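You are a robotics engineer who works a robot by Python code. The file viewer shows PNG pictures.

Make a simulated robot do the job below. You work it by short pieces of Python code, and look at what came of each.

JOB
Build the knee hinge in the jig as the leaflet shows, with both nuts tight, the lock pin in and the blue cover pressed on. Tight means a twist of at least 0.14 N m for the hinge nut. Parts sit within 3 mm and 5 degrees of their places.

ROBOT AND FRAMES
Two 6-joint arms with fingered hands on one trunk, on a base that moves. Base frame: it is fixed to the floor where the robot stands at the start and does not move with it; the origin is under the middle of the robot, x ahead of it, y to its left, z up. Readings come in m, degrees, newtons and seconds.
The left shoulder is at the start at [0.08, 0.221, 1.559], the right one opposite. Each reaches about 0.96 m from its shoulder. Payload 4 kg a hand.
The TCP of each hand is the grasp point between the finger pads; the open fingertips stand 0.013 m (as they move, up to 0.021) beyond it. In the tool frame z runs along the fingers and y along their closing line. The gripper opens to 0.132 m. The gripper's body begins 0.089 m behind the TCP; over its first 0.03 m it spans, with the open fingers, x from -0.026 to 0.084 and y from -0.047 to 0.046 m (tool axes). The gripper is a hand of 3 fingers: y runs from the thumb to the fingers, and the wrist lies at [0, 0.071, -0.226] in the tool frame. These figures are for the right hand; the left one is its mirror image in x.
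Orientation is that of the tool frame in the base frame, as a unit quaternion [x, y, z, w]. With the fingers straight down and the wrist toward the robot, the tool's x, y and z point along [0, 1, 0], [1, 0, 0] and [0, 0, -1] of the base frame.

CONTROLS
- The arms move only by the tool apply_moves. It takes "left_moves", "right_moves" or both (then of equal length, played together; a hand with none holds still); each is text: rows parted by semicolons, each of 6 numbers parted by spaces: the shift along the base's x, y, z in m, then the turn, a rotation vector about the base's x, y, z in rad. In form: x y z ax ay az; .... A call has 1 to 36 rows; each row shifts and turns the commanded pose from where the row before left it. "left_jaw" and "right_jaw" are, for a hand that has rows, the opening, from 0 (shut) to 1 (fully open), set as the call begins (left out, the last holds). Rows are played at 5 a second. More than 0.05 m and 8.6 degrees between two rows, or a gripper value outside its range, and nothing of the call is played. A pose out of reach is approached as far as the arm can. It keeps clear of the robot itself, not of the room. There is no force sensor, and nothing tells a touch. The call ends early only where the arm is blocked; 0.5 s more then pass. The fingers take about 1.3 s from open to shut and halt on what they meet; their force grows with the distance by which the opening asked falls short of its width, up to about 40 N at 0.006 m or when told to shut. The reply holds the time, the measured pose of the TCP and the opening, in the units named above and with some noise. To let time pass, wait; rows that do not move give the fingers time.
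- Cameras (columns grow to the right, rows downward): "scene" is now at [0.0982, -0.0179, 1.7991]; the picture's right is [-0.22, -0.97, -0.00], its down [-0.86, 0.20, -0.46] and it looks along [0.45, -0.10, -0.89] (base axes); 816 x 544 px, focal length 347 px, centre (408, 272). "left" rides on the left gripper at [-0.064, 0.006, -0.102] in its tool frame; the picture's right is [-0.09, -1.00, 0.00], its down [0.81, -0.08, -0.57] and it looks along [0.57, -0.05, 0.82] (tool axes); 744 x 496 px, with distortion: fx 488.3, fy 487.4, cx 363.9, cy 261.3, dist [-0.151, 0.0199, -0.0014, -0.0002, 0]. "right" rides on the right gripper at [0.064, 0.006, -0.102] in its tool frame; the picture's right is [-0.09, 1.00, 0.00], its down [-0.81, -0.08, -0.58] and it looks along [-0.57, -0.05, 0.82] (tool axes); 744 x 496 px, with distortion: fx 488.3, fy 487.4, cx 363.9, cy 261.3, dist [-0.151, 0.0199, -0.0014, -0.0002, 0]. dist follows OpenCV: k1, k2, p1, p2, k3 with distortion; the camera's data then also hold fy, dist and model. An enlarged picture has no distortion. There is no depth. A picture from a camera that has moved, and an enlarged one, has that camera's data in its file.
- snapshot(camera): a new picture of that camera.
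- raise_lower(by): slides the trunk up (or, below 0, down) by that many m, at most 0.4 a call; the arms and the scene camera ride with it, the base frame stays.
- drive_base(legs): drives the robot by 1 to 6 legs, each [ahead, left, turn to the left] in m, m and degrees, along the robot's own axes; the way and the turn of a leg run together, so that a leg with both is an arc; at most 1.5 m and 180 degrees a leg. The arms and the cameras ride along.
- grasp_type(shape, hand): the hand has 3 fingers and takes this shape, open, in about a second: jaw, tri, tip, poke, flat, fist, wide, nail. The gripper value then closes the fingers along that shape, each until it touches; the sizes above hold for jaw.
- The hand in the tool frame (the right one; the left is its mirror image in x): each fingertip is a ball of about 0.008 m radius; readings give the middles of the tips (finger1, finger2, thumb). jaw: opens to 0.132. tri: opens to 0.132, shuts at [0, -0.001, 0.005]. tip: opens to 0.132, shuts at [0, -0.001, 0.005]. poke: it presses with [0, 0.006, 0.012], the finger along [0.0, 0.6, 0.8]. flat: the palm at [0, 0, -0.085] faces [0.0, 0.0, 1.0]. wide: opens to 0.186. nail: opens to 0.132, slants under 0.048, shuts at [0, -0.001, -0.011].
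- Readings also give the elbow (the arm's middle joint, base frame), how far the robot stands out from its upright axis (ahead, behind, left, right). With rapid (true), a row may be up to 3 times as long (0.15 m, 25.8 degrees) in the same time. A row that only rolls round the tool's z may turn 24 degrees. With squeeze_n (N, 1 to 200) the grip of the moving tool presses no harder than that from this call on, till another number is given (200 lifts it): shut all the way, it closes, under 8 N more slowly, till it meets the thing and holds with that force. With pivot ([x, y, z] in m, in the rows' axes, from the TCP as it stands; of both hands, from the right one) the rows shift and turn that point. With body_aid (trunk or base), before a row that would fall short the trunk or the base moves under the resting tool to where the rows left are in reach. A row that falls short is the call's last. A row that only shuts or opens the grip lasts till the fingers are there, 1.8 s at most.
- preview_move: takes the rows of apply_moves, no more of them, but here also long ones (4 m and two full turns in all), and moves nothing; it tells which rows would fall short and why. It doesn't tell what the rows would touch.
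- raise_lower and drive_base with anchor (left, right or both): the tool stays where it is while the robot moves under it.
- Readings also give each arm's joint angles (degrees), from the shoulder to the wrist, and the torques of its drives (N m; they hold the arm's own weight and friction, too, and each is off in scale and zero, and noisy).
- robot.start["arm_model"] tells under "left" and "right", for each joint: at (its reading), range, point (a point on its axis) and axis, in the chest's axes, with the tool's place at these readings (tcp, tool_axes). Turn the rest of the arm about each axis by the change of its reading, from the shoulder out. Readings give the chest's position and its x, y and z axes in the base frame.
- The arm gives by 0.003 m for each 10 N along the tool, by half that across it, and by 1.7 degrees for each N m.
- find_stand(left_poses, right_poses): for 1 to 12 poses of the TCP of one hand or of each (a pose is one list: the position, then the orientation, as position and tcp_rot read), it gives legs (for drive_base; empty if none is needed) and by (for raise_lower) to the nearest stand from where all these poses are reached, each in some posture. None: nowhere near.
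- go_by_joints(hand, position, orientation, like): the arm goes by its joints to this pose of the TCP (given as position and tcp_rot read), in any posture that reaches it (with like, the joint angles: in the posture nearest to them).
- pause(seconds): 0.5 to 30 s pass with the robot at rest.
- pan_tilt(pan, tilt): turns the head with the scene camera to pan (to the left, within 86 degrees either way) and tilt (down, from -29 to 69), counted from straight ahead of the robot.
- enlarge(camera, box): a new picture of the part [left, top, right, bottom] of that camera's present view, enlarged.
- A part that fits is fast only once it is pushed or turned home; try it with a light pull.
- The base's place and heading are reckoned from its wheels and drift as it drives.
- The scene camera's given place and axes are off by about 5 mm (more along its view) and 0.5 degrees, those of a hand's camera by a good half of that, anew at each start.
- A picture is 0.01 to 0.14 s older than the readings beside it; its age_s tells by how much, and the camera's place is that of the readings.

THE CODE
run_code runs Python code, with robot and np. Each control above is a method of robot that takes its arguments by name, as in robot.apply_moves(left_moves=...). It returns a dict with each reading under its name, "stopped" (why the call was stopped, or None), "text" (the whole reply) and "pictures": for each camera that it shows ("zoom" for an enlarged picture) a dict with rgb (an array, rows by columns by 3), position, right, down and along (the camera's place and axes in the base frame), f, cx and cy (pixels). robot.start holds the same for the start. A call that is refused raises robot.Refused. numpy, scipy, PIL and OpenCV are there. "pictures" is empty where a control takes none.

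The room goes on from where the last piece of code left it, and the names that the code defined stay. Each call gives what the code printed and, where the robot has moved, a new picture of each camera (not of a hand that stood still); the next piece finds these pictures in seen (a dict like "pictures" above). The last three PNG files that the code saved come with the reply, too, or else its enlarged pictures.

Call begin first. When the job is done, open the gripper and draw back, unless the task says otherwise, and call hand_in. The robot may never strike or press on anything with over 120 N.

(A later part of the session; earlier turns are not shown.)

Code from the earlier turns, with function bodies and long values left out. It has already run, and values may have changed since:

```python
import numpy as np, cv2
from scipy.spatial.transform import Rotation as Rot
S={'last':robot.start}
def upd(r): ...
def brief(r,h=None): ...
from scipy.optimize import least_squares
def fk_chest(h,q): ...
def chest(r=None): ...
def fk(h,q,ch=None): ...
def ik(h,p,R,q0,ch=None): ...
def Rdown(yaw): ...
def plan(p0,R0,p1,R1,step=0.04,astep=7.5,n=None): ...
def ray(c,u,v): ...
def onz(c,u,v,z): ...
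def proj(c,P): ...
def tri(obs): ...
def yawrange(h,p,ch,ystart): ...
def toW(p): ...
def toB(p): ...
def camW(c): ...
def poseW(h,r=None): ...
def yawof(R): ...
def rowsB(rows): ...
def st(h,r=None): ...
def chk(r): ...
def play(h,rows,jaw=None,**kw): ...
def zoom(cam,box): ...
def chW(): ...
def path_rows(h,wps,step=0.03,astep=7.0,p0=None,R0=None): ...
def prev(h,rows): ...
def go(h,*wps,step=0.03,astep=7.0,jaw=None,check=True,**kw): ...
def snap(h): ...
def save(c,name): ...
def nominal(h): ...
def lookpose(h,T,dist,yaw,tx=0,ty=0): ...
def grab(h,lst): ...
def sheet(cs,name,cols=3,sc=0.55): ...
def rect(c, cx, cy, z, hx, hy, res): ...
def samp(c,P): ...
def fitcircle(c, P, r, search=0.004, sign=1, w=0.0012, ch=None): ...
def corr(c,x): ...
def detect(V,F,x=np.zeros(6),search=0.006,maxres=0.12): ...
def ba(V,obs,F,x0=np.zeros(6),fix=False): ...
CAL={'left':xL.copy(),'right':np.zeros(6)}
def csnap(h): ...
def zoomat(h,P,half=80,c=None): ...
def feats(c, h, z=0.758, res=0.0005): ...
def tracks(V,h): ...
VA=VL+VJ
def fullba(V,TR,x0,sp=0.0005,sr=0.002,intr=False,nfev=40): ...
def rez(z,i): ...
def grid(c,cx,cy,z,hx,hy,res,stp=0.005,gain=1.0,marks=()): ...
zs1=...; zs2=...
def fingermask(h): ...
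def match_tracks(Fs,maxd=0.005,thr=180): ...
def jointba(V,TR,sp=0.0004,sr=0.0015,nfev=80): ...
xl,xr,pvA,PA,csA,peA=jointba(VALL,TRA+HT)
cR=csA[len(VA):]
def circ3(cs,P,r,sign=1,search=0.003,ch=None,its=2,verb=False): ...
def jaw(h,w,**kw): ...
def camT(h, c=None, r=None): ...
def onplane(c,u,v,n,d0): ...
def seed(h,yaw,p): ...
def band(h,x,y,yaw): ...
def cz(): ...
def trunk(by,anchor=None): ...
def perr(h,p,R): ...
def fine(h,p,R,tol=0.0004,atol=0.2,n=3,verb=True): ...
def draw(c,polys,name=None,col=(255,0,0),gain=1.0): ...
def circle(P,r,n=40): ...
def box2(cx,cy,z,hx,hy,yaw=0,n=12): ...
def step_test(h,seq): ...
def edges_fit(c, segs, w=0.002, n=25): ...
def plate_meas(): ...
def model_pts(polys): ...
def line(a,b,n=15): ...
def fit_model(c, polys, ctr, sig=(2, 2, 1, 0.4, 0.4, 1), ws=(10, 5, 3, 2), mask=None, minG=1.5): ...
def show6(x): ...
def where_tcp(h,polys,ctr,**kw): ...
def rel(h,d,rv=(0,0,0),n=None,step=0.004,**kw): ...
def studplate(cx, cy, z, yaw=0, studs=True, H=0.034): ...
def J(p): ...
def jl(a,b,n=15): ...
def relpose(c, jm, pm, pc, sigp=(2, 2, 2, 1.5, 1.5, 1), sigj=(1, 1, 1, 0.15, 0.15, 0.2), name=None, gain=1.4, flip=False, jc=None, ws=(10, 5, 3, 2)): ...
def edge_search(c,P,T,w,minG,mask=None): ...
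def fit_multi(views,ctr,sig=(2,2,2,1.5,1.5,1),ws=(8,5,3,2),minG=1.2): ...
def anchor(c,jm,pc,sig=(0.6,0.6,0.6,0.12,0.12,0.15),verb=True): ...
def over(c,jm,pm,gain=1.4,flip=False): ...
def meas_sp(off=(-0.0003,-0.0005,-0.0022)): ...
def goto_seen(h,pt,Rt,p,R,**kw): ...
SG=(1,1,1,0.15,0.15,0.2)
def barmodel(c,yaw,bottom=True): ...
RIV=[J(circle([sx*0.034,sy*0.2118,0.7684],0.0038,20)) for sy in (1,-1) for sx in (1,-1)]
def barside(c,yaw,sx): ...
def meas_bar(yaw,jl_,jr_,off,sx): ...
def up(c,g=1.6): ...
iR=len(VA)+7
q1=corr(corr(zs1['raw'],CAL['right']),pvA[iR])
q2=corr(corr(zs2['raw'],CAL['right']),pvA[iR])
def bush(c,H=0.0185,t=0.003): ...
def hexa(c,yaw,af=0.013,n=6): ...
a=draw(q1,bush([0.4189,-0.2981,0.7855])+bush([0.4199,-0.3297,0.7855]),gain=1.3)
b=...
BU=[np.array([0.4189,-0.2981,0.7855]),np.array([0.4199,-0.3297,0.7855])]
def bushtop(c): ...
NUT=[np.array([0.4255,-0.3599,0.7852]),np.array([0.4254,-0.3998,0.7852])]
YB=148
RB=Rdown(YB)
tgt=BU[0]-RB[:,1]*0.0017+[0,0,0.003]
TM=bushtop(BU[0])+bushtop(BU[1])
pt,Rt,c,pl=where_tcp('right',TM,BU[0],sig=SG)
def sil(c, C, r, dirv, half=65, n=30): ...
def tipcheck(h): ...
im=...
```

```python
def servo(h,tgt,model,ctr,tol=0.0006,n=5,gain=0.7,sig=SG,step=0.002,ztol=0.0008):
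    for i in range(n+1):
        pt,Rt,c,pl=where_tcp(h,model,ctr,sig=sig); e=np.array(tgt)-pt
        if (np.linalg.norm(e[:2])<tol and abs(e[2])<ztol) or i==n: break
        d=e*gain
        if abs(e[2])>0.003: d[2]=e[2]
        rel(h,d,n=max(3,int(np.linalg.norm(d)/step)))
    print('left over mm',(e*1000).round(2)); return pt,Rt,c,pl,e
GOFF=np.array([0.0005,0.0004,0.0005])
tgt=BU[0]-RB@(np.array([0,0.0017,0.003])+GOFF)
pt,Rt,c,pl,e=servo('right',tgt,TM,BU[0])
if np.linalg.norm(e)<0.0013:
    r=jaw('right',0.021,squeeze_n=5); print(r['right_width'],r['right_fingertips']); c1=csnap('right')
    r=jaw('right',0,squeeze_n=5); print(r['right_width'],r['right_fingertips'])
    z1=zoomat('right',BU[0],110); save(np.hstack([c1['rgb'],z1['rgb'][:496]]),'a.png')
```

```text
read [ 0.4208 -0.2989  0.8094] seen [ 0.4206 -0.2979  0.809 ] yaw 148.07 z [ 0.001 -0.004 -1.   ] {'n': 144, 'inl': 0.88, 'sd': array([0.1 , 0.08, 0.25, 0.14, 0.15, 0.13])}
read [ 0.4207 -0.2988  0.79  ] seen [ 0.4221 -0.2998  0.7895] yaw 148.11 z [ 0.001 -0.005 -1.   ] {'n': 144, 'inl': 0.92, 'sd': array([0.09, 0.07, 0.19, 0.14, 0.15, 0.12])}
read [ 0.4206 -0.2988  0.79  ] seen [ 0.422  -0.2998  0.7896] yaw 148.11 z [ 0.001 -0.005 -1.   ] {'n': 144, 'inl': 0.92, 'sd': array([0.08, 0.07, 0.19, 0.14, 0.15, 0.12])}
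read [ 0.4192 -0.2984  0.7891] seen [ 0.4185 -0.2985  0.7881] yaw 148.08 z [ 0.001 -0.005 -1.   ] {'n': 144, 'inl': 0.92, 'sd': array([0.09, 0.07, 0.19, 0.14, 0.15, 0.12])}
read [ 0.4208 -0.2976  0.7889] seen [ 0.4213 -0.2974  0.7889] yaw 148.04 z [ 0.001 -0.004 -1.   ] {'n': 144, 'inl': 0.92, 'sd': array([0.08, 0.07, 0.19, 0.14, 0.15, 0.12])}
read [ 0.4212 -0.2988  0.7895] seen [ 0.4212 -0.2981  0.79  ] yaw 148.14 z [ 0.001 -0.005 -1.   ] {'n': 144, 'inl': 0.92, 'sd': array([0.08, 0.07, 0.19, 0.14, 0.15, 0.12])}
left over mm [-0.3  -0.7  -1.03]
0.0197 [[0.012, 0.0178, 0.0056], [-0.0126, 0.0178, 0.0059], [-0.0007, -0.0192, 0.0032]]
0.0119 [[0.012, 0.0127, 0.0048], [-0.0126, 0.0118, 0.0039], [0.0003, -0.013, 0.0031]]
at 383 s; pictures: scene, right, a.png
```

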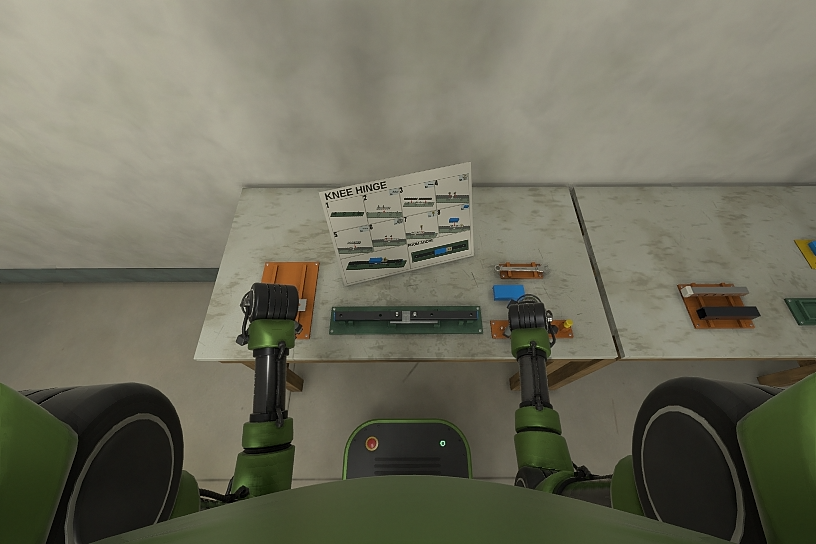

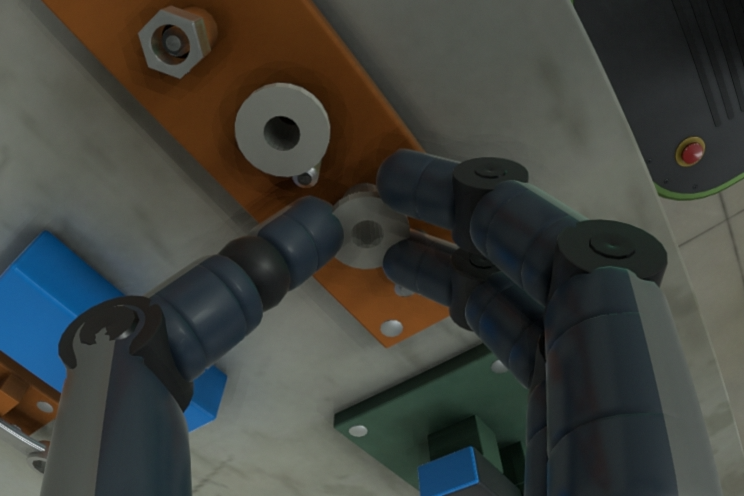

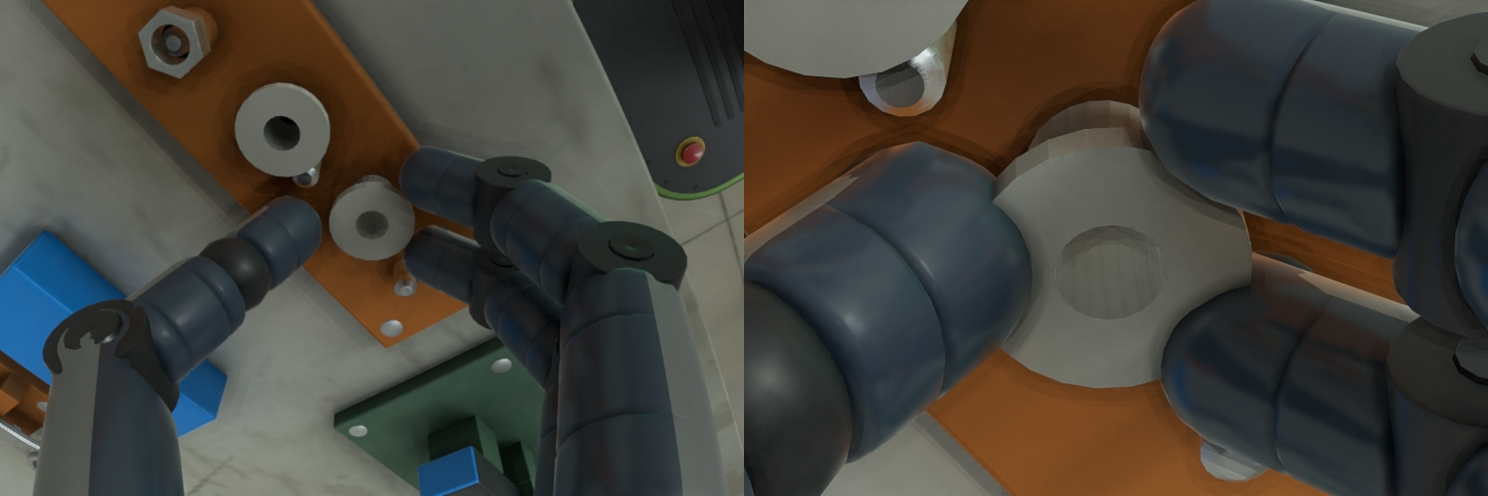

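```python
x,tf,info=fit_multi([(z1,bushtop(BU[0]))],BU[0],sig=(2,2,1,5,5,0.01),ws=(12,8,5,3,2)); print(show6(x),info)
r=jaw('right',0.019); r=jaw('right',0.026); print(r['right_width'])
upd(robot.pause(seconds=0.5))
c=csnap('right'); c=anchor(c,bushtop(BU[1])+[circle(NUT[0],0.0043,24)],BU[1])
x,tf,info=fit_multi([(c,bushtop(BU[0]))],BU[0],sig=(2,2,0.05,0.01,0.01,0.01)); print(show6(x),info); draw(c,tf(bushtop(BU[0])),'a.png');
```

```text
mm [1.34 1.05 0.46] deg [-1.63 -1.66 -0.  ] {'n': 61, 'inl': 0.7, 'sd': array([0.2 , 0.27, 0.54, 0.78, 0.79, 0.01])}
0.0259
 cam fix mm [-0.12 -0.74 -0.53] deg [-0.   -0.    0.02] 95 0.86
mm [ 1.93  0.86 -0.  ] deg [-0.  0. -0.] {'n': 72, 'inl': 0.99, 'sd': array([0.06, 0.06, 0.05, 0.01, 0.01, 0.01])}
at 385 s; pictures: scene, right, a.png
```

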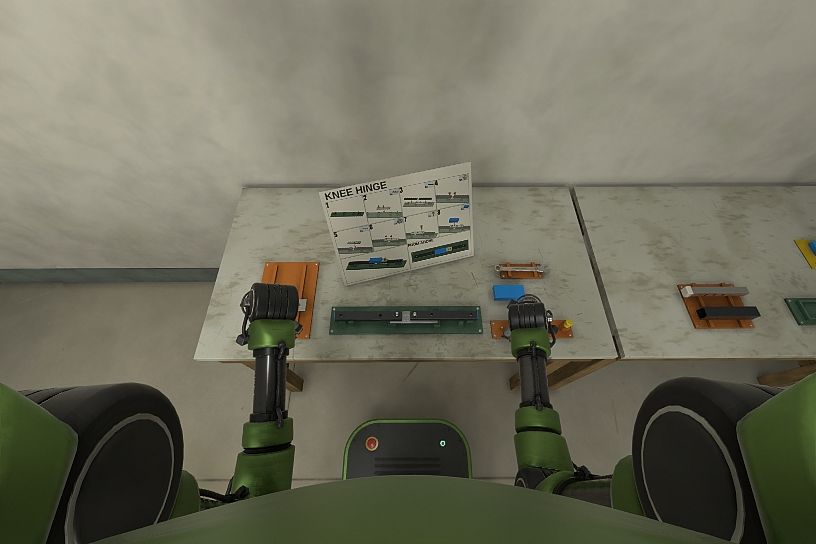

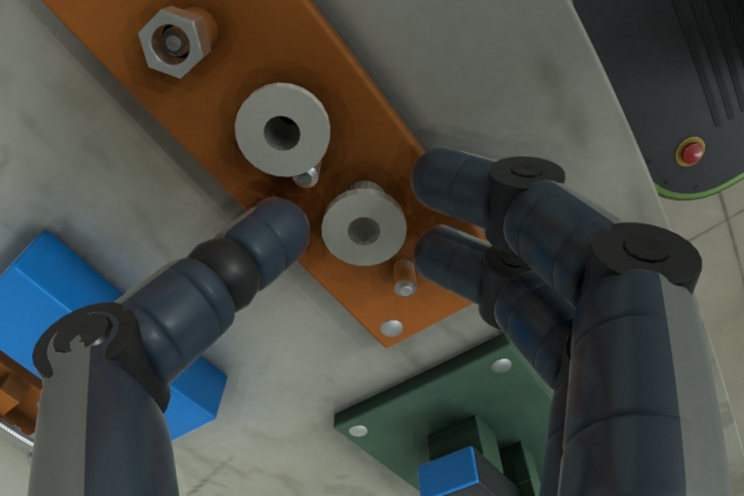

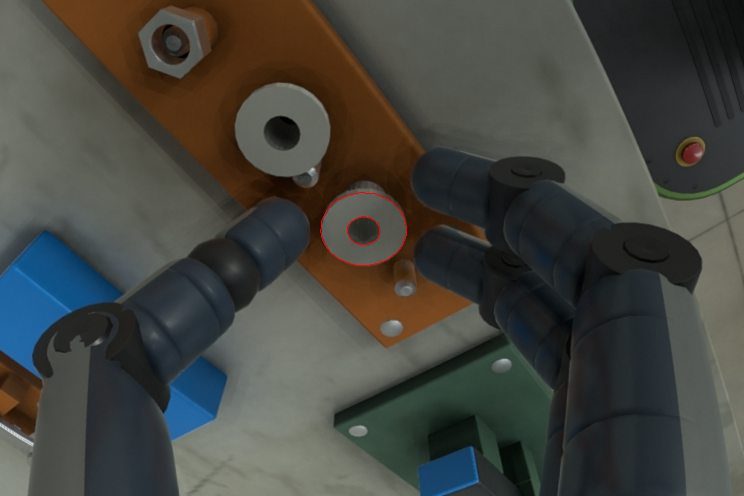

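```python
def meas_held_bush(guess,z=None):
    z=z or zoomat('right',guess,110)
    x,tf,info=fit_multi([(z,bushtop(guess))],guess,sig=(2,2,1.5,5,5,0.01),ws=(12,8,5,3,2)); p,R=poseW('right')
    print('in tool mm',(R.T@(guess+x[:3]-p)*1000).round(2),'tilt deg',np.degrees(x[3:5]).round(1),info); return guess+x[:3],x,draw(z,tf(bush(guess,0.018)),gain=1.5)
rel('right',[0,0,-0.0012],n=3); upd(robot.pause(seconds=0.5))
g=BU[0]+[0.0019,0.0009,0]; _,_,im0=meas_held_bush(g)
r=jaw('right',0.02,squeeze_n=4); r=jaw('right',0,squeeze_n=4); print(r['right_width'],r['right_fingertips'])
_,_,im1=meas_held_bush(g); save(np.hstack([im0,im1]),'a.png')
```

```text
in tool mm [-0.97  0.73  2.24] tilt deg [ 5.7 -4.3] {'n': 65, 'inl': 0.77, 'sd': array([0.17, 0.21, 0.45, 0.84, 0.83, 0.01])}
0.0099 [[0.0114, 0.0138, 0.0064], [-0.0121, 0.0142, 0.0059], [0.0004, -0.0155, 0.0041]]
in tool mm [-0.76  2.33  2.71] tilt deg [-0.1 -0.5] {'n': 65, 'inl': 0.85, 'sd': array([0.18, 0.25, 0.5 , 0.76, 0.67, 0.01])}
at 389 s; pictures: scene, right, a.png
```

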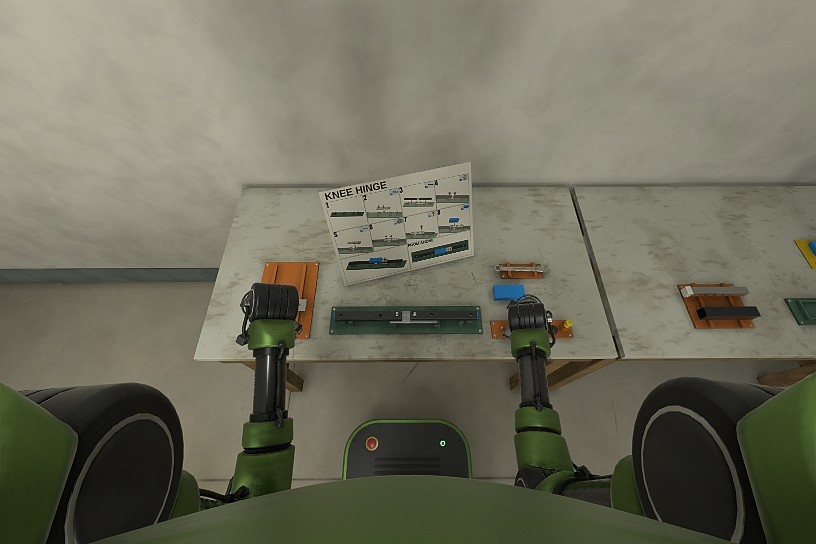

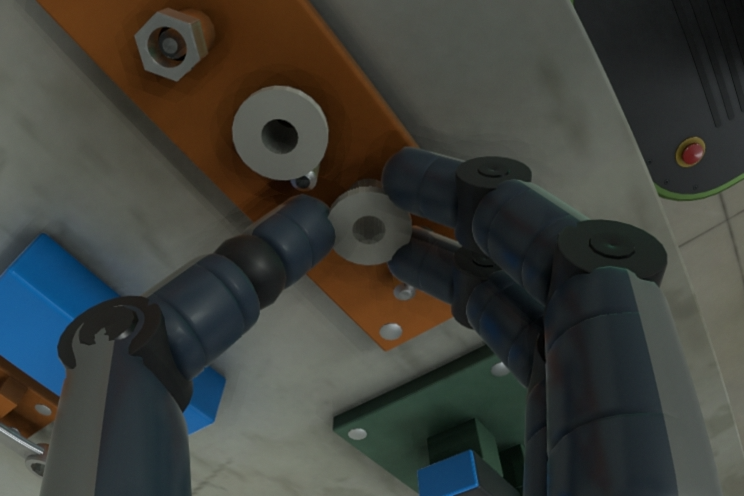

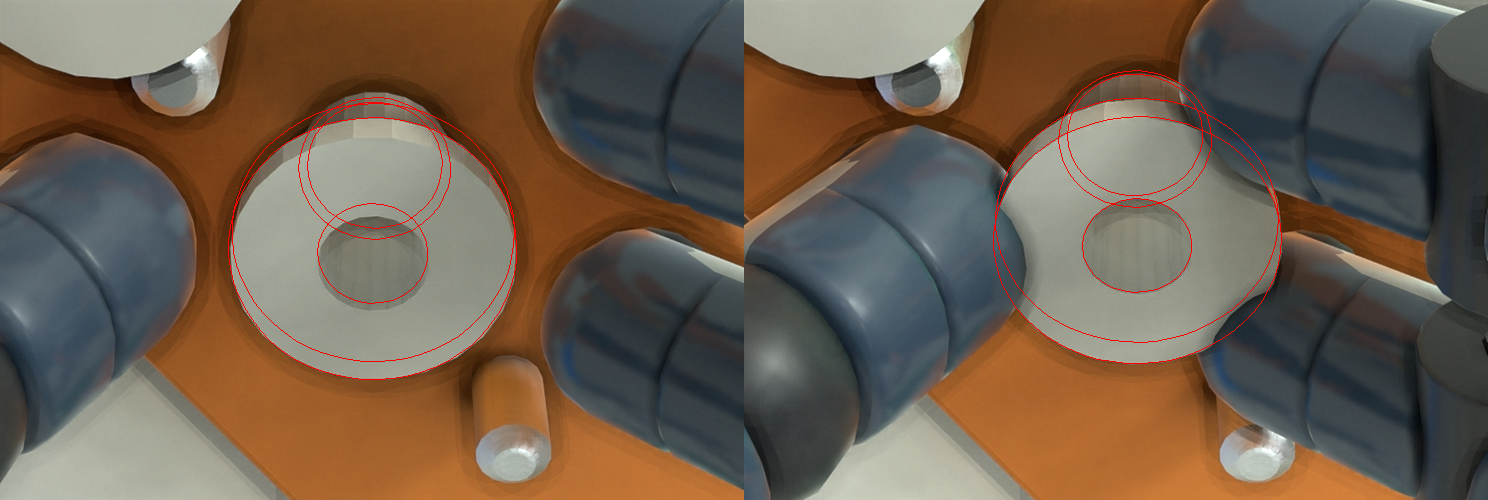

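```python
rel('right',[0,0,0.016],step=0.002); rel('right',[0,0,0.052],step=0.008)
r=S['last']; print(r['right_width'],r['right_fingertips'])
ST=[J([0,0.025,0.8185])+[0.0003,0,0],J([0,-0.025,0.8185])+[0.0003,0,0]]
INH=np.array([-0.0007,0.0023,0.0027])
go('right',([0.44,-0.15,0.857],YB),(ST[0]+[0,0,0.032]-RB@INH,YB),step=0.02); st('right')
p,R=lookpose('left',[0.456,0.02,0.82],0.24,-135,0,18); print(p,p+R@[0,0.071,-0.226])
go('left',(p,R)); st('left')
```

```text
0.0098 [[0.0114, 0.0138, 0.0064], [-0.0121, 0.0142, 0.0059], [0.0004, -0.0155, 0.0041]]
right p [0.4596 0.0247 0.8551] yaw 148.0 z [-0.007  0.002 -1.   ] w 0.01 q [-41.8, 7.0, 0.0, 83.6, -38.4, -80.1, -103.3] t 397.1
[0.3815 0.0853 0.8872] [0.2819 0.0845 1.1022]
left p [0.3822 0.0851 0.8874] yaw -134.9 z [ 0.218 -0.215 -0.952] w 0.0399 q [-34.1, -21.4, 0.0, 115.0, -38.2, -72.4, -89.1] t 399.2
at 399 s; pictures: scene, right, left
```

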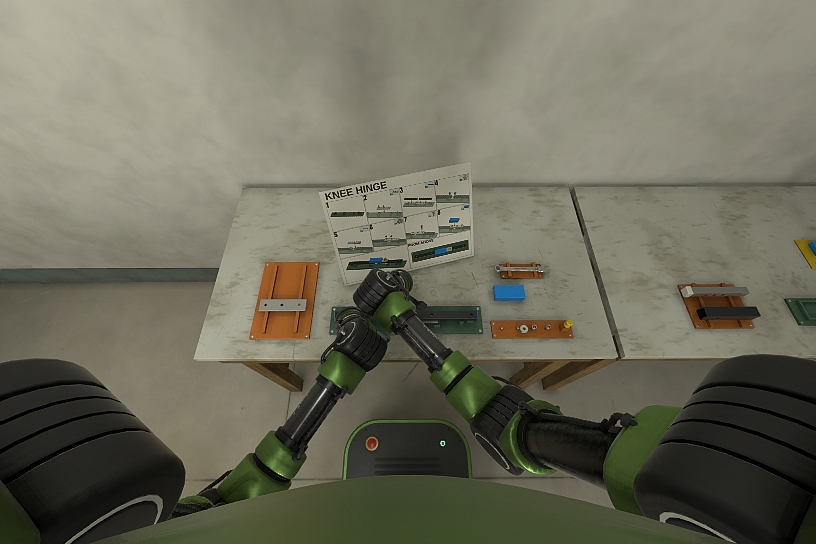

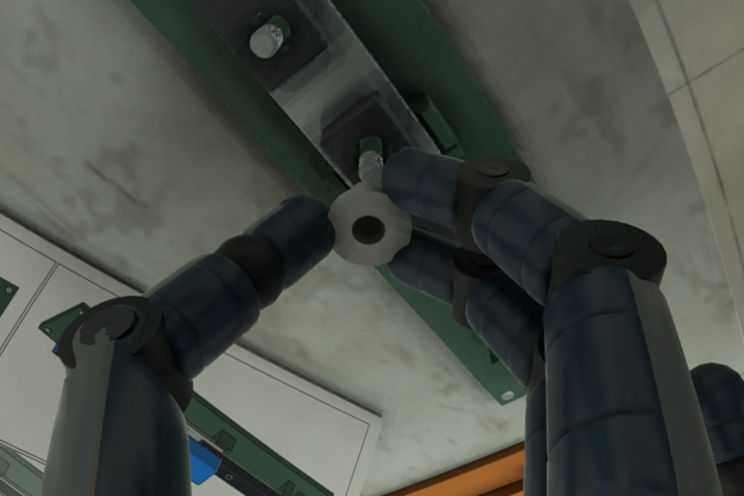

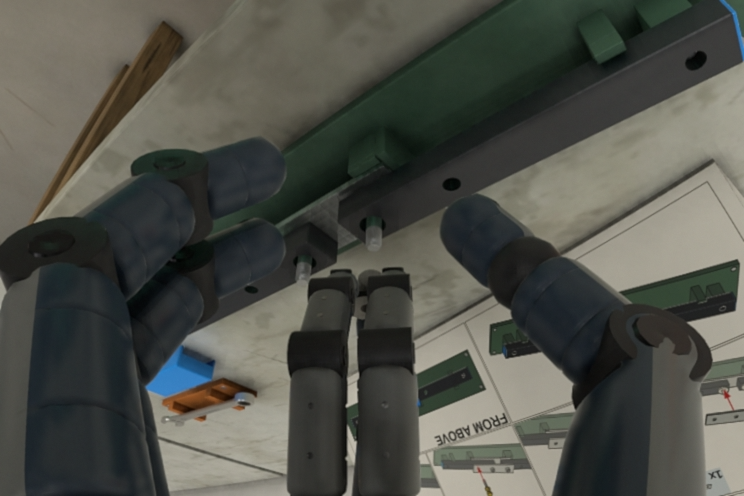

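```python
p,R=lookpose('left',[0.456,0.02,0.822],0.26,-155,0,36); print(p,p+R@[0,0.071,-0.226])
go('left',(p,R)); st('left')
if S['ok']: jaw('left',0.07)
upd(robot.pause(seconds=0.5)); zl=zoomat('left',[0.456,0.0266,0.825],70); save(up(zl,1.8),'a.png')
```

```text
[0.3927 0.138  0.8619] [0.2722 0.2284 1.0448]
left p [0.3911 0.1382 0.8624] yaw -155.0 z [ 0.248 -0.535 -0.807] w 0.0399 q [2.8, -28.0, 0.0, 109.4, 19.1, -31.8, -155.6] t 400.8
at 402 s; pictures: scene, left, a.png
```

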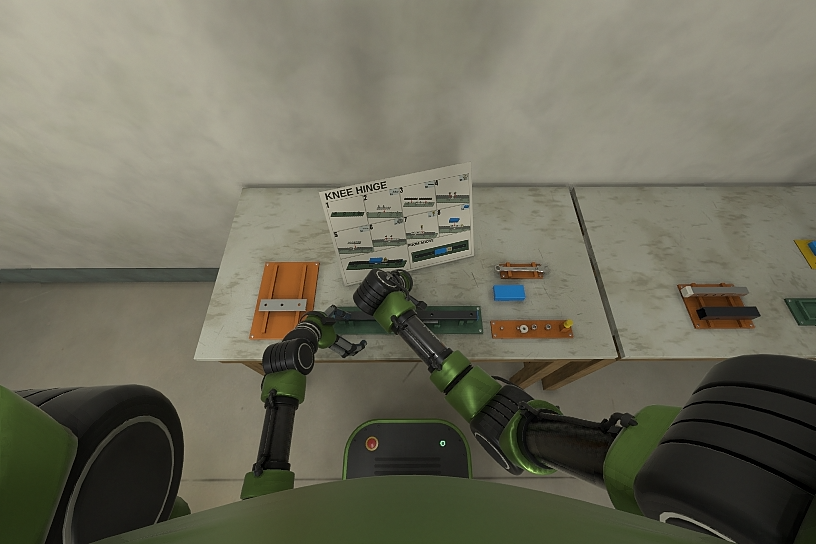

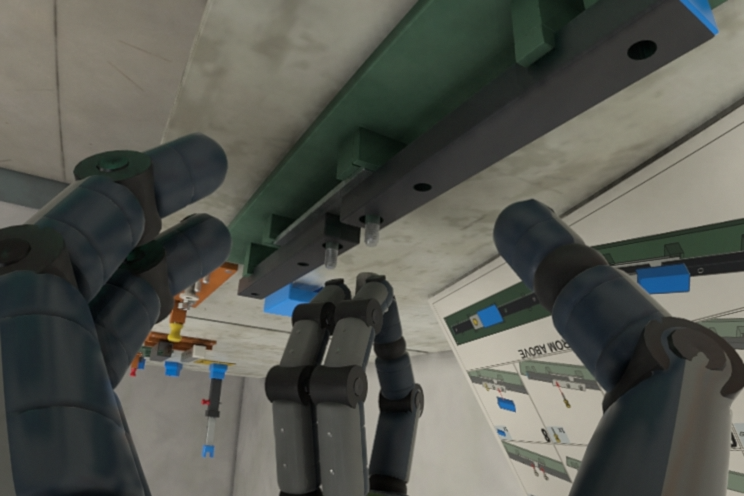

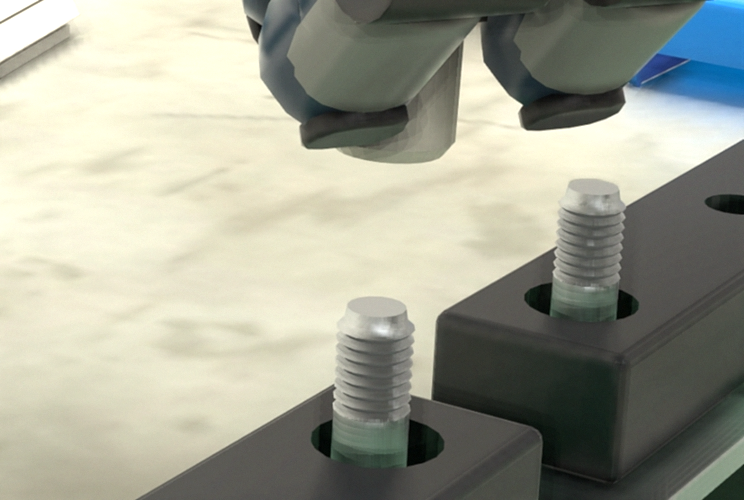

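```python
def arc(c,r,az,half,n=24):
    t=az+np.radians(np.linspace(-half,half,n)); return np.array(c)+np.c_[r*np.cos(t),r*np.sin(t),0*t]
def azto(cam,P): d=cam['position']-P; return np.arctan2(d[1],d[0])
def bush_view(cam,c,own):
    az=azto(cam,c); t=np.array([-np.sin(az),np.cos(az),0]); D=np.array([0,0,-1.])
    if own: return [arc(c,0.011,az+np.pi,85,30),arc(c+D*0.003,0.011,az,60),circle(c,0.0042,40),arc(c+D*0.0173,0.0065,az,40,14)]
    return [arc(c+D*0.018,0.0058,az,60),line(c+D*0.008+t*0.0065,c+D*0.0168+t*0.0065,12),line(c+D*0.008-t*0.0065,c+D*0.0168-t*0.0065,12)]
def stud_view(cam,s,z0=0.8075):
    az=azto(cam,s); return [circle(s,0.003,30)]
HOLES=[J([0,0.025,0.804])+[-0.0005,-0.0002,0],J([0,-0.025,0.804])+[0.0009,-0.0006,0]]
def meas_bush(k,holes=(0,1),inh=None):
    upd(robot.pause(seconds=0.5)); p,R=poseW('right'); g=p+R@INH; mid=(ST[0]+ST[1])/2
    cr0=csnap('right'); cl0=csnap('left')
    cr=zoomat('right',(g+ST[1-k])/2,190,cr0); cl=zoomat('left',mid+[0,0.005,0.006],75,cl0)
    ar=[circle(ST[1-k],0.003,30)]+[circle(HOLES[i],0.0068,40) for i in holes]
    al=[circle(s,0.003,30) for s in ST]+[circle(HOLES[i],0.0068,40) for i in holes]
    cr=anchor(cr,ar,ST[k],sig=(0.8,0.8,0.5,0.12,0.12,0.15)); cl=anchor(cl,al,ST[k],sig=(0.8,0.8,0.8,0.12,0.12,0.15))
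    g=g+(cr['position']-cr0['position'])
    mr=bush_view(cr,g,True); ml=bush_view(cl,g,False)
    x,tf,info=fit_multi([(cr,mr),(cl,ml)],g,sig=(1,1,0.7,2.5,2.5,0.01),ws=(6,4,3,2))
    tip=tf([np.array([g+[0,0,-0.018]])])[0][0]
    print('top',(g+x[:3]).round(4),'tip-stud mm',((tip-ST[k])*1000).round(2),'tilt',np.degrees(x[3:5]).round(1),info)
    save(np.hstack([over(cr,ar,tf(mr),1.8),over(cl,al,tf(ml),1.8,flip=True)]),'a.png'); return tip-ST[k],g+x[:3]
YB2=185; RB2=Rdown(YB2)
go('right',(ST[0]+[0,0,0.026]-RB2@INH,YB2),astep=4,step=0.003); st('right')
e,top=meas_bush(0)
```

```text
right p [0.4581 0.0254 0.8476] yaw -175.1 z [-0.004 -0.002 -1.   ] w 0.01 q [-38.1, 1.5, 0.0, 88.7, -24.4, -57.6, -139.9] t 404.7
 cam fix mm [ 0.19 -0.5  -0.41] deg [-0.03 -0.01 -0.02] 92 0.72
 cam fix mm [-0.79 -0.99  0.32] deg [-0.07 -0.    0.05] 135 0.85
top [0.4559 0.0253 0.8451] tip-stud mm [-1.4  -1.77  8.66] tilt [-1.6  2.7] {'n': 113, 'inl': 0.63, 'sd': array([0.06, 0.05, 0.06, 0.38, 0.46, 0.01])}
at 405 s; pictures: scene, right, a.png
```

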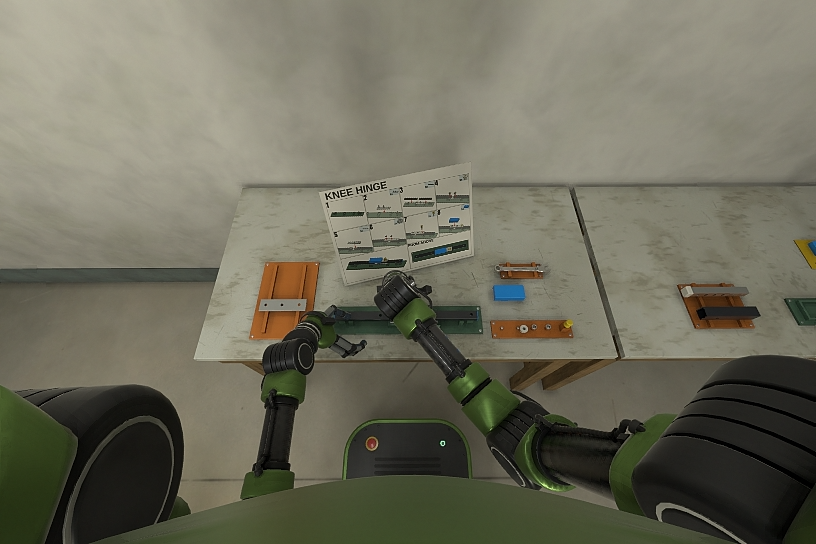

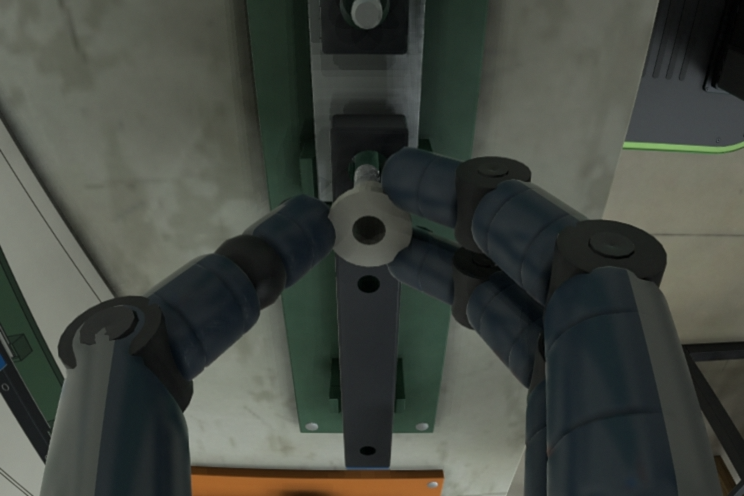

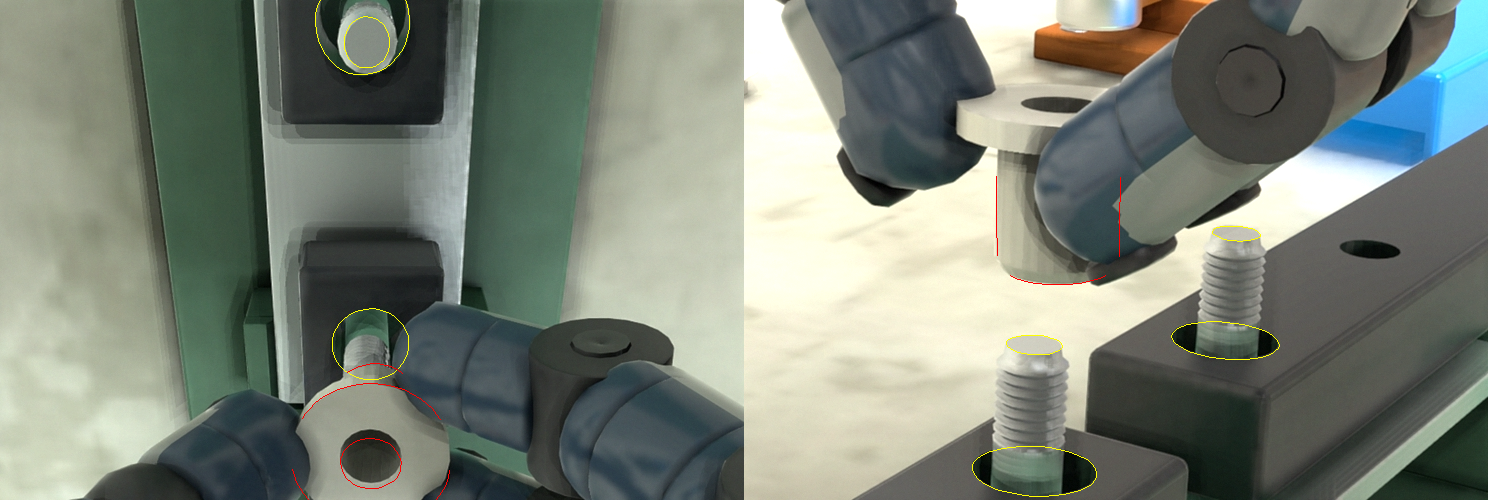

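```python
def anchor_multi(views,pc,sig):
    pc=np.array(pc,float); xj,_,ij=fit_multi(views,pc,sig=sig,ws=(6,4,3,2),minG=0.8); Rj=Rot.from_rotvec(xj[3:]).as_matrix()
    def ap(c):
        d=dict(c); d['position']=Rj.T@(c['position']-pc-xj[:3])+pc
        for k in ('right','down','along'): d[k]=Rj.T@c[k]
        return d
    print(' cam fix',show6(xj),ij['n'],ij['inl']); return ap
def bush_view(cam,c,own):
    az=azto(cam,c); t=np.array([-np.sin(az),np.cos(az),0]); D=np.array([0,0,-1.]); rd=np.radians
    if own: return [arc(c,0.011,az+np.pi,40,20),arc(c+D*0.003,0.011,az-rd(20),35),circle(c,0.0042,50)]
    return [arc(c+D*0.018,0.0058,az-rd(15),45),line(c+D*0.008-t*0.0065,c+D*0.0168-t*0.0065,14),arc(c+D*0.003,0.011,az-rd(40),35),arc(c,0.011,az-rd(135),40),arc(c,0.0042,az-rd(90),110,30)]
MIDH=[J([0,0.072,0.804])+[-0.0004,-0.0002,0],J([0,-0.072,0.804])+[0.0005,-0.0006,0]]
def meas_bush(k,holes=(0,1)):
    upd(robot.pause(seconds=0.5)); p,R=poseW('right'); g=p+R@INH; mid=(ST[0]+ST[1])/2
    cr0=csnap('right'); cl0=csnap('left')
    cr=zoomat('right',g,110,cr0); cl=zoomat('left',mid+[0,0.005,0.008],75,cl0)
    ar=[circle(ST[1-k],0.003,30)]+[circle(HOLES[i],0.0068,40) for i in holes]+[circle(m,0.0042,30) for m in MIDH]+RIV[:2]+[jl([s*0.0415,-0.03,0.768],[s*0.0415,0.02,0.768]) for s in (1,-1)]+[jl([s*0.018,-0.03,0.788],[s*0.018,0.02,0.788]) for s in (1,-1)]
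    al=[circle(s,0.003,30) for s in ST]+[circle(HOLES[i],0.0068,40) for i in holes]
    ap=anchor_multi([(cr0,ar)],ST[k],(0.8,0.8,0.8,0.12,0.12,0.15)); g=g+ap(cr0)['position']-cr0['position']; cr=ap(cr); cr0=ap(cr0)
    cl=anchor(cl,al,ST[k],sig=(0.8,0.8,0.8,0.12,0.12,0.15))
    mr=bush_view(cr,g,True); ml=bush_view(cl,g,False)
    x,tf,info=fit_multi([(cr,mr),(cl,ml)],g,sig=(1,1,0.7,2.5,2.5,0.01),ws=(6,4,3,2))
    tip=tf([np.array([g+[0,0,-0.018]])])[0][0]
    print('top',(g+x[:3]).round(4),'shift',(x[:3]*1000).round(2),'tip-stud mm',((tip-ST[k])*1000).round(2),'tilt',np.degrees(x[3:5]).round(1),info)
    save(np.hstack([over(cr,ar,tf(mr),1.8),over(cl,al,tf(ml),1.8,flip=True)]),'a.png'); draw(cr0,ar,'b.png',gain=1.8); return tip-ST[k],g+x[:3]
e,top=meas_bush(0)
```

```text
cam fix mm [ 0.37 -0.64 -0.35] deg [-0.02 -0.04  0.09] 195 0.84
 cam fix mm [-0.88 -0.88  0.37] deg [-0.08 -0.    0.06] 121 0.85
top [0.4553 0.0256 0.8452] shift [-0.07 -0.78 -0.04] tip-stud mm [-2.08 -0.45  8.73] tilt [1.7 3.1] {'n': 170, 'inl': 0.74, 'sd': array([0.05, 0.04, 0.04, 0.3 , 0.34, 0.01])}
at 406 s; pictures: scene, a.png, b.png
```

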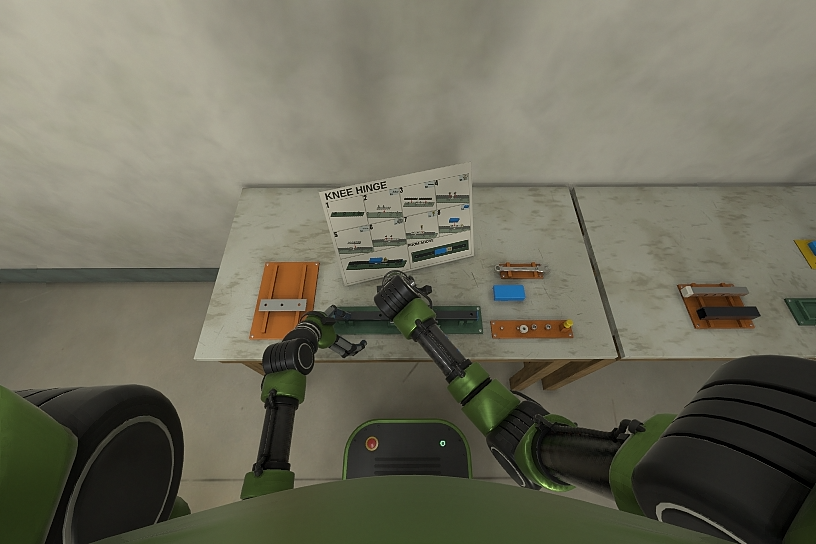

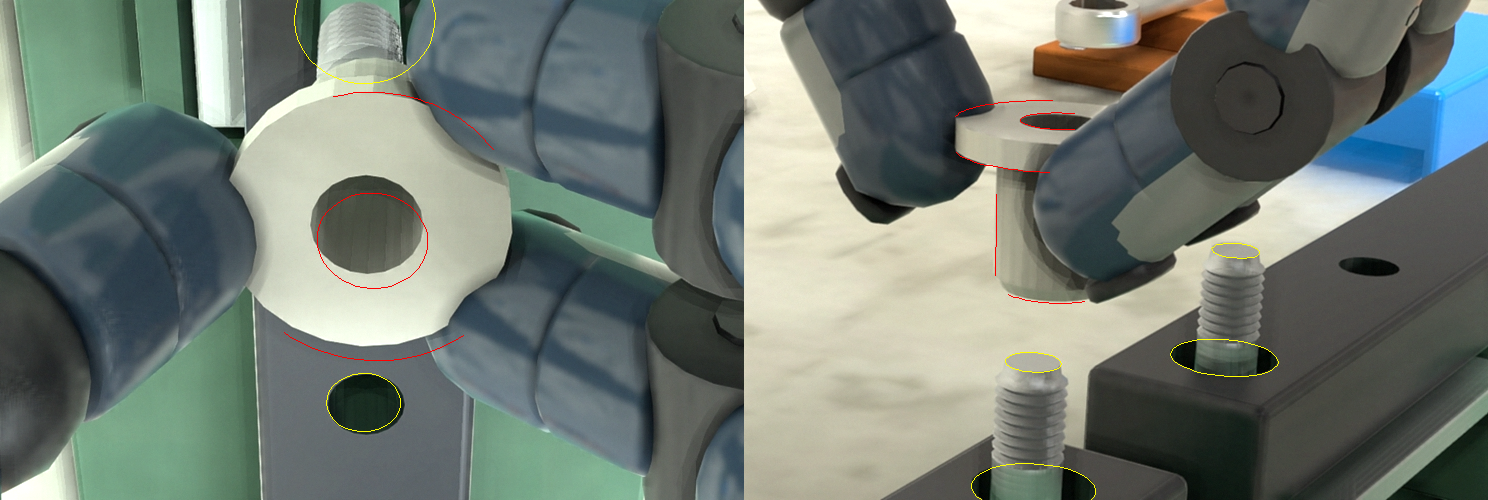

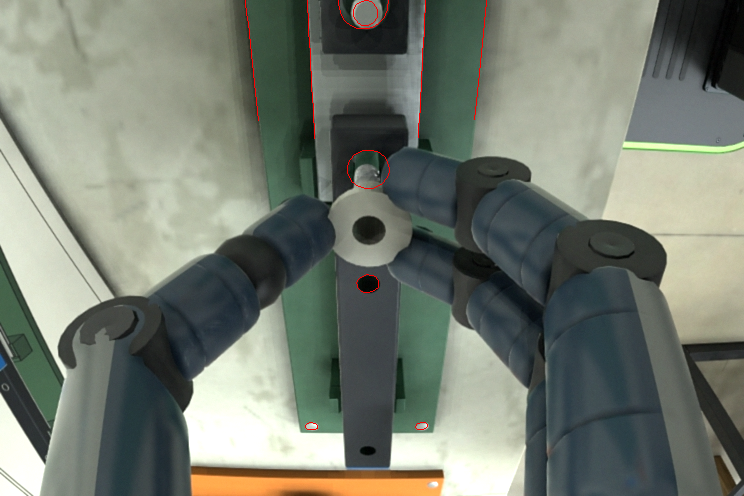

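```python
def stereo_fit(views,g,sig=(1.5,1.5,1.5,1,1,0.01),final=(0.5,0.5,0.5,2.5,2.5,0.01)):
    ob=[]
    for c,m in views:
        x,_,inf=fit_multi([(c,m)],g,sig=sig,ws=(10,7,5,3,2)); ob.append((c,*proj(c,g+x[:3])))
    P,e=tri(ob); d=P-g
    x,tf,info=fit_multi([(c,[pl+d for pl in m]) for c,m in views],P,sig=final,ws=(3,2,2))
    info['gap']=e; return P+x[:3],x[3:],(lambda pls:tf([np.array(pl)+d for pl in pls])),info
def meas_bush(k,holes=(0,1)):
    upd(robot.pause(seconds=0.5)); p,R=poseW('right'); g=p+R@INH; mid=(ST[0]+ST[1])/2
    cr0=csnap('right'); cl0=csnap('left')
    cr=zoomat('right',g,110,cr0); cl=zoomat('left',mid+[0,0.005,0.008],75,cl0)
    ar=[circle(ST[1-k],0.003,30)]+[circle(HOLES[i],0.0068,40) for i in holes]+[circle(m,0.0042,30) for m in MIDH]+RIV[:2]+[jl([s*0.0415,-0.03,0.768],[s*0.0415,0.02,0.768]) for s in (1,-1)]+[jl([s*0.018,-0.03,0.788],[s*0.018,0.02,0.788]) for s in (1,-1)]
    al=[circle(s,0.003,30) for s in ST]+[circle(HOLES[i],0.0068,40) for i in holes]
    ap=anchor_multi([(cr0,ar)],ST[k],(0.8,0.8,0.8,0.12,0.12,0.15)); dd=ap(cr0)['position']-cr0['position']; g=g+dd; cr=ap(cr); cr0=ap(cr0)
    cl=anchor(cl,al,ST[k],sig=(0.8,0.8,0.8,0.12,0.12,0.15))
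    mr=bush_view(cr,g,True); ml=bush_view(cl,g,False)
    P,rv,tf,info=stereo_fit([(cr,mr),(cl,ml)],g)
    tip=tf([np.array([g+[0,0,-0.018]])])[0][0]
    print('top',P.round(4),'in tool',(R.T@(P-dd-p)*1000).round(2),'tip-stud mm',((tip-ST[k])*1000).round(2),'tilt',np.degrees(rv[:2]).round(1),info)
    save(np.hstack([over(cr,ar,tf(mr),1.8),over(cl,al,tf(ml),1.8,flip=True)]),'a.png'); return tip-ST[k],P
e,top=meas_bush(0)
```

```text
cam fix mm [ 0.37 -0.67 -0.42] deg [-0.   -0.05  0.09] 195 0.84
 cam fix mm [-0.89 -0.87  0.37] deg [-0.08 -0.    0.05] 120 0.87
top [0.4558 0.0245 0.8448] in tool [1.33 2.06 3.24] tip-stud mm [-1.36 -1.52  8.31] tilt [1.9 2.4] {'n': 197, 'inl': 0.88, 'sd': array([0.03, 0.03, 0.03, 0.25, 0.32, 0.01]), 'gap': [0.04, 0.04]}
at 406 s; pictures: scene, a.png
```

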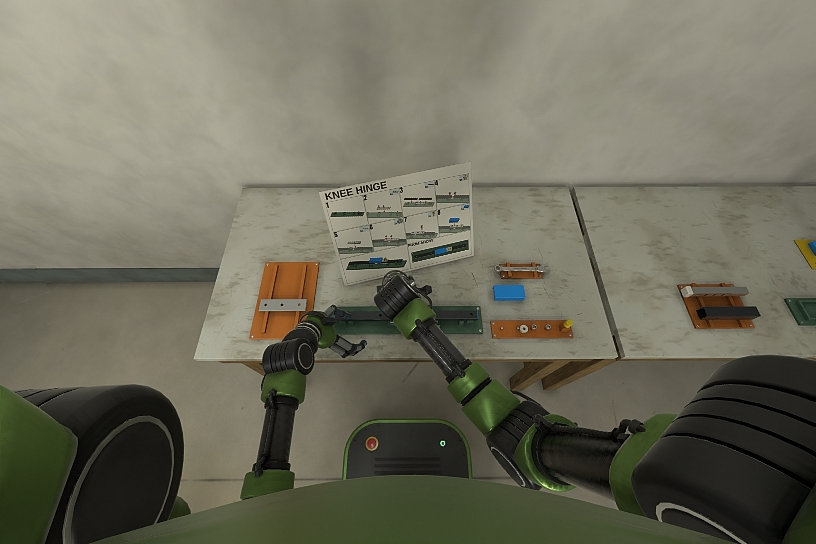

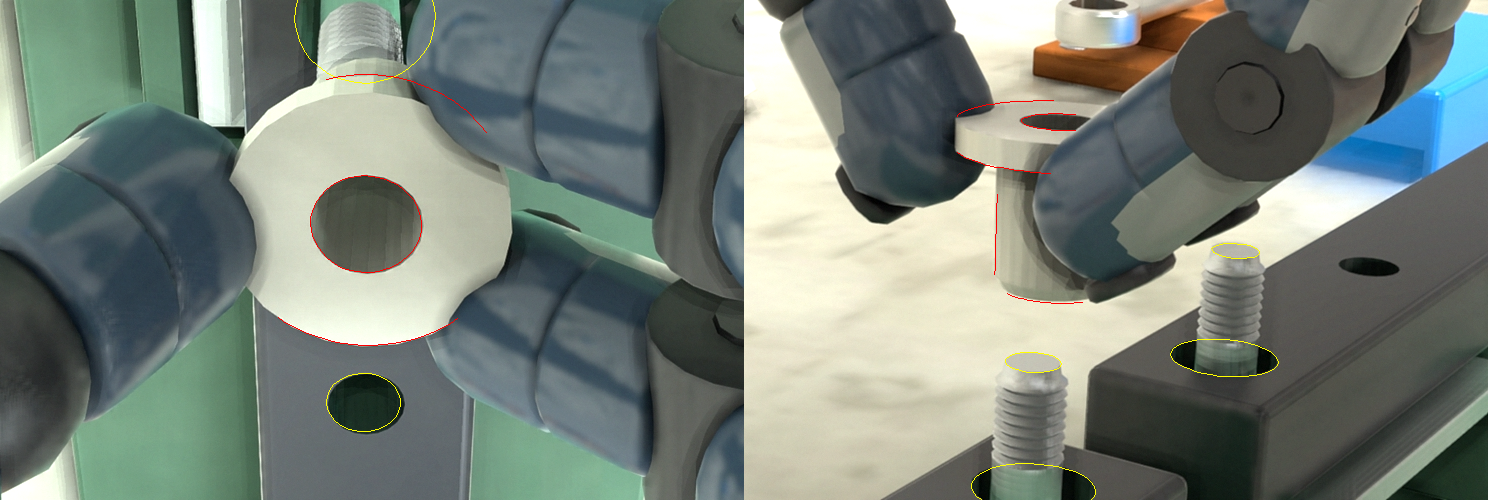

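```python
INH=np.array([0.0008,0.0021,0.0032])
rel('right',[0.0005,0.0020,-0.0058],[-1.5,-2.2,0],n=8)
e,top=meas_bush(0)
```

```text
cam fix mm [ 0.93  1.12 -0.86] deg [-0.03 -0.08  0.07] 187 0.8
 cam fix mm [-0.76 -1.1   0.26] deg [-0.05 -0.01  0.05] 110 0.65
top [0.4562 0.0263 0.8389] in tool [-0.53  1.97  2.23] tip-stud mm [-0.35 -0.18  2.43] tilt [0.5 0.2] {'n': 199, 'inl': 0.9, 'sd': array([0.03, 0.03, 0.03, 0.25, 0.31, 0.01]), 'gap': [0.07, 0.07]}
at 409 s; pictures: scene, right, a.png
```

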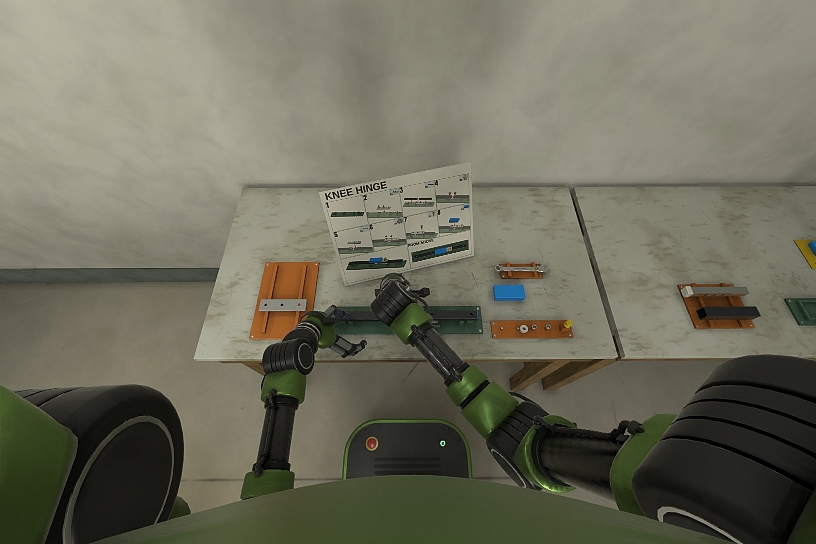

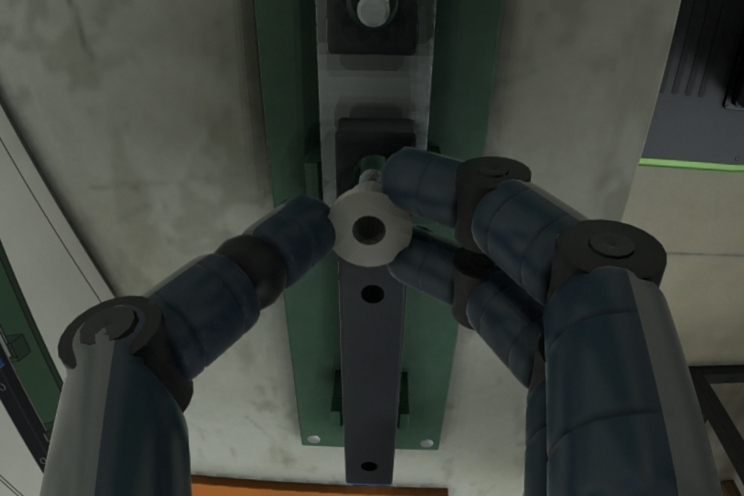

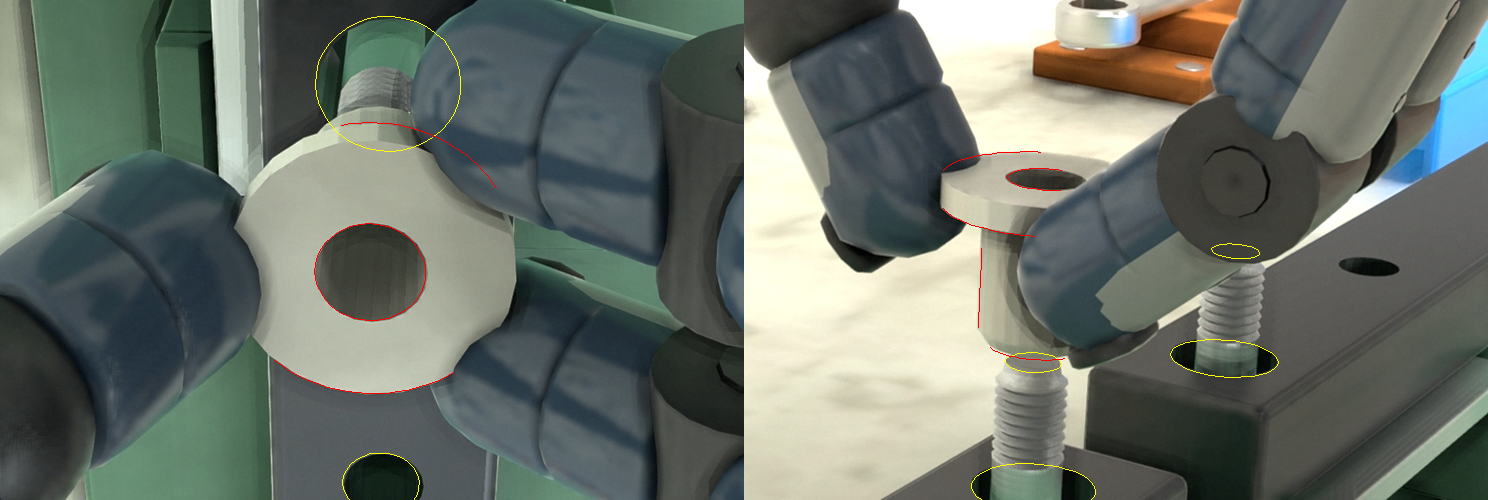

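```python
INH=np.array([0.0,0.002,0.0027])
rel('right',[0.0002,0.0002,-0.013],step=0.001)
e,top=meas_bush(0)
if top[2]<0.828:
    rel('right',[-e[0]*0.5,-e[1]*0.5,0.8185-top[2]],step=0.001)
    e,top=meas_bush(0)
```

```text
cam fix mm [-0.03  0.24  0.07] deg [-0.03 -0.12  0.12] 192 0.84
 cam fix mm [-0.95 -0.58  0.34] deg [-0.01  0.01 -0.05] 99 0.49
top [0.456  0.0264 0.8268] in tool [-0.05  4.38  1.91] tip-stud mm [-0.57  0.04 -9.74] tilt [0.8 0.3] {'n': 198, 'inl': 0.88, 'sd': array([0.03, 0.03, 0.03, 0.25, 0.3 , 0.01]), 'gap': [0.07, 0.07]}
 cam fix mm [ 1.2   0.92 -0.58] deg [ 0.03 -0.08  0.07] 207 0.82
 cam fix mm [-0.77 -0.92  0.29] deg [ 0.   -0.    0.07] 100 0.58
top [0.4559 0.0262 0.8185] in tool [0.31 1.94 1.03] tip-stud mm [ -0.63   0.04 -17.96] tilt [1.5 0.3] {'n': 177, 'inl': 0.89, 'sd': array([0.03, 0.03, 0.04, 0.27, 0.34, 0.01]), 'gap': [0.04, 0.04]}
at 415 s; pictures: scene, right, a.png
```

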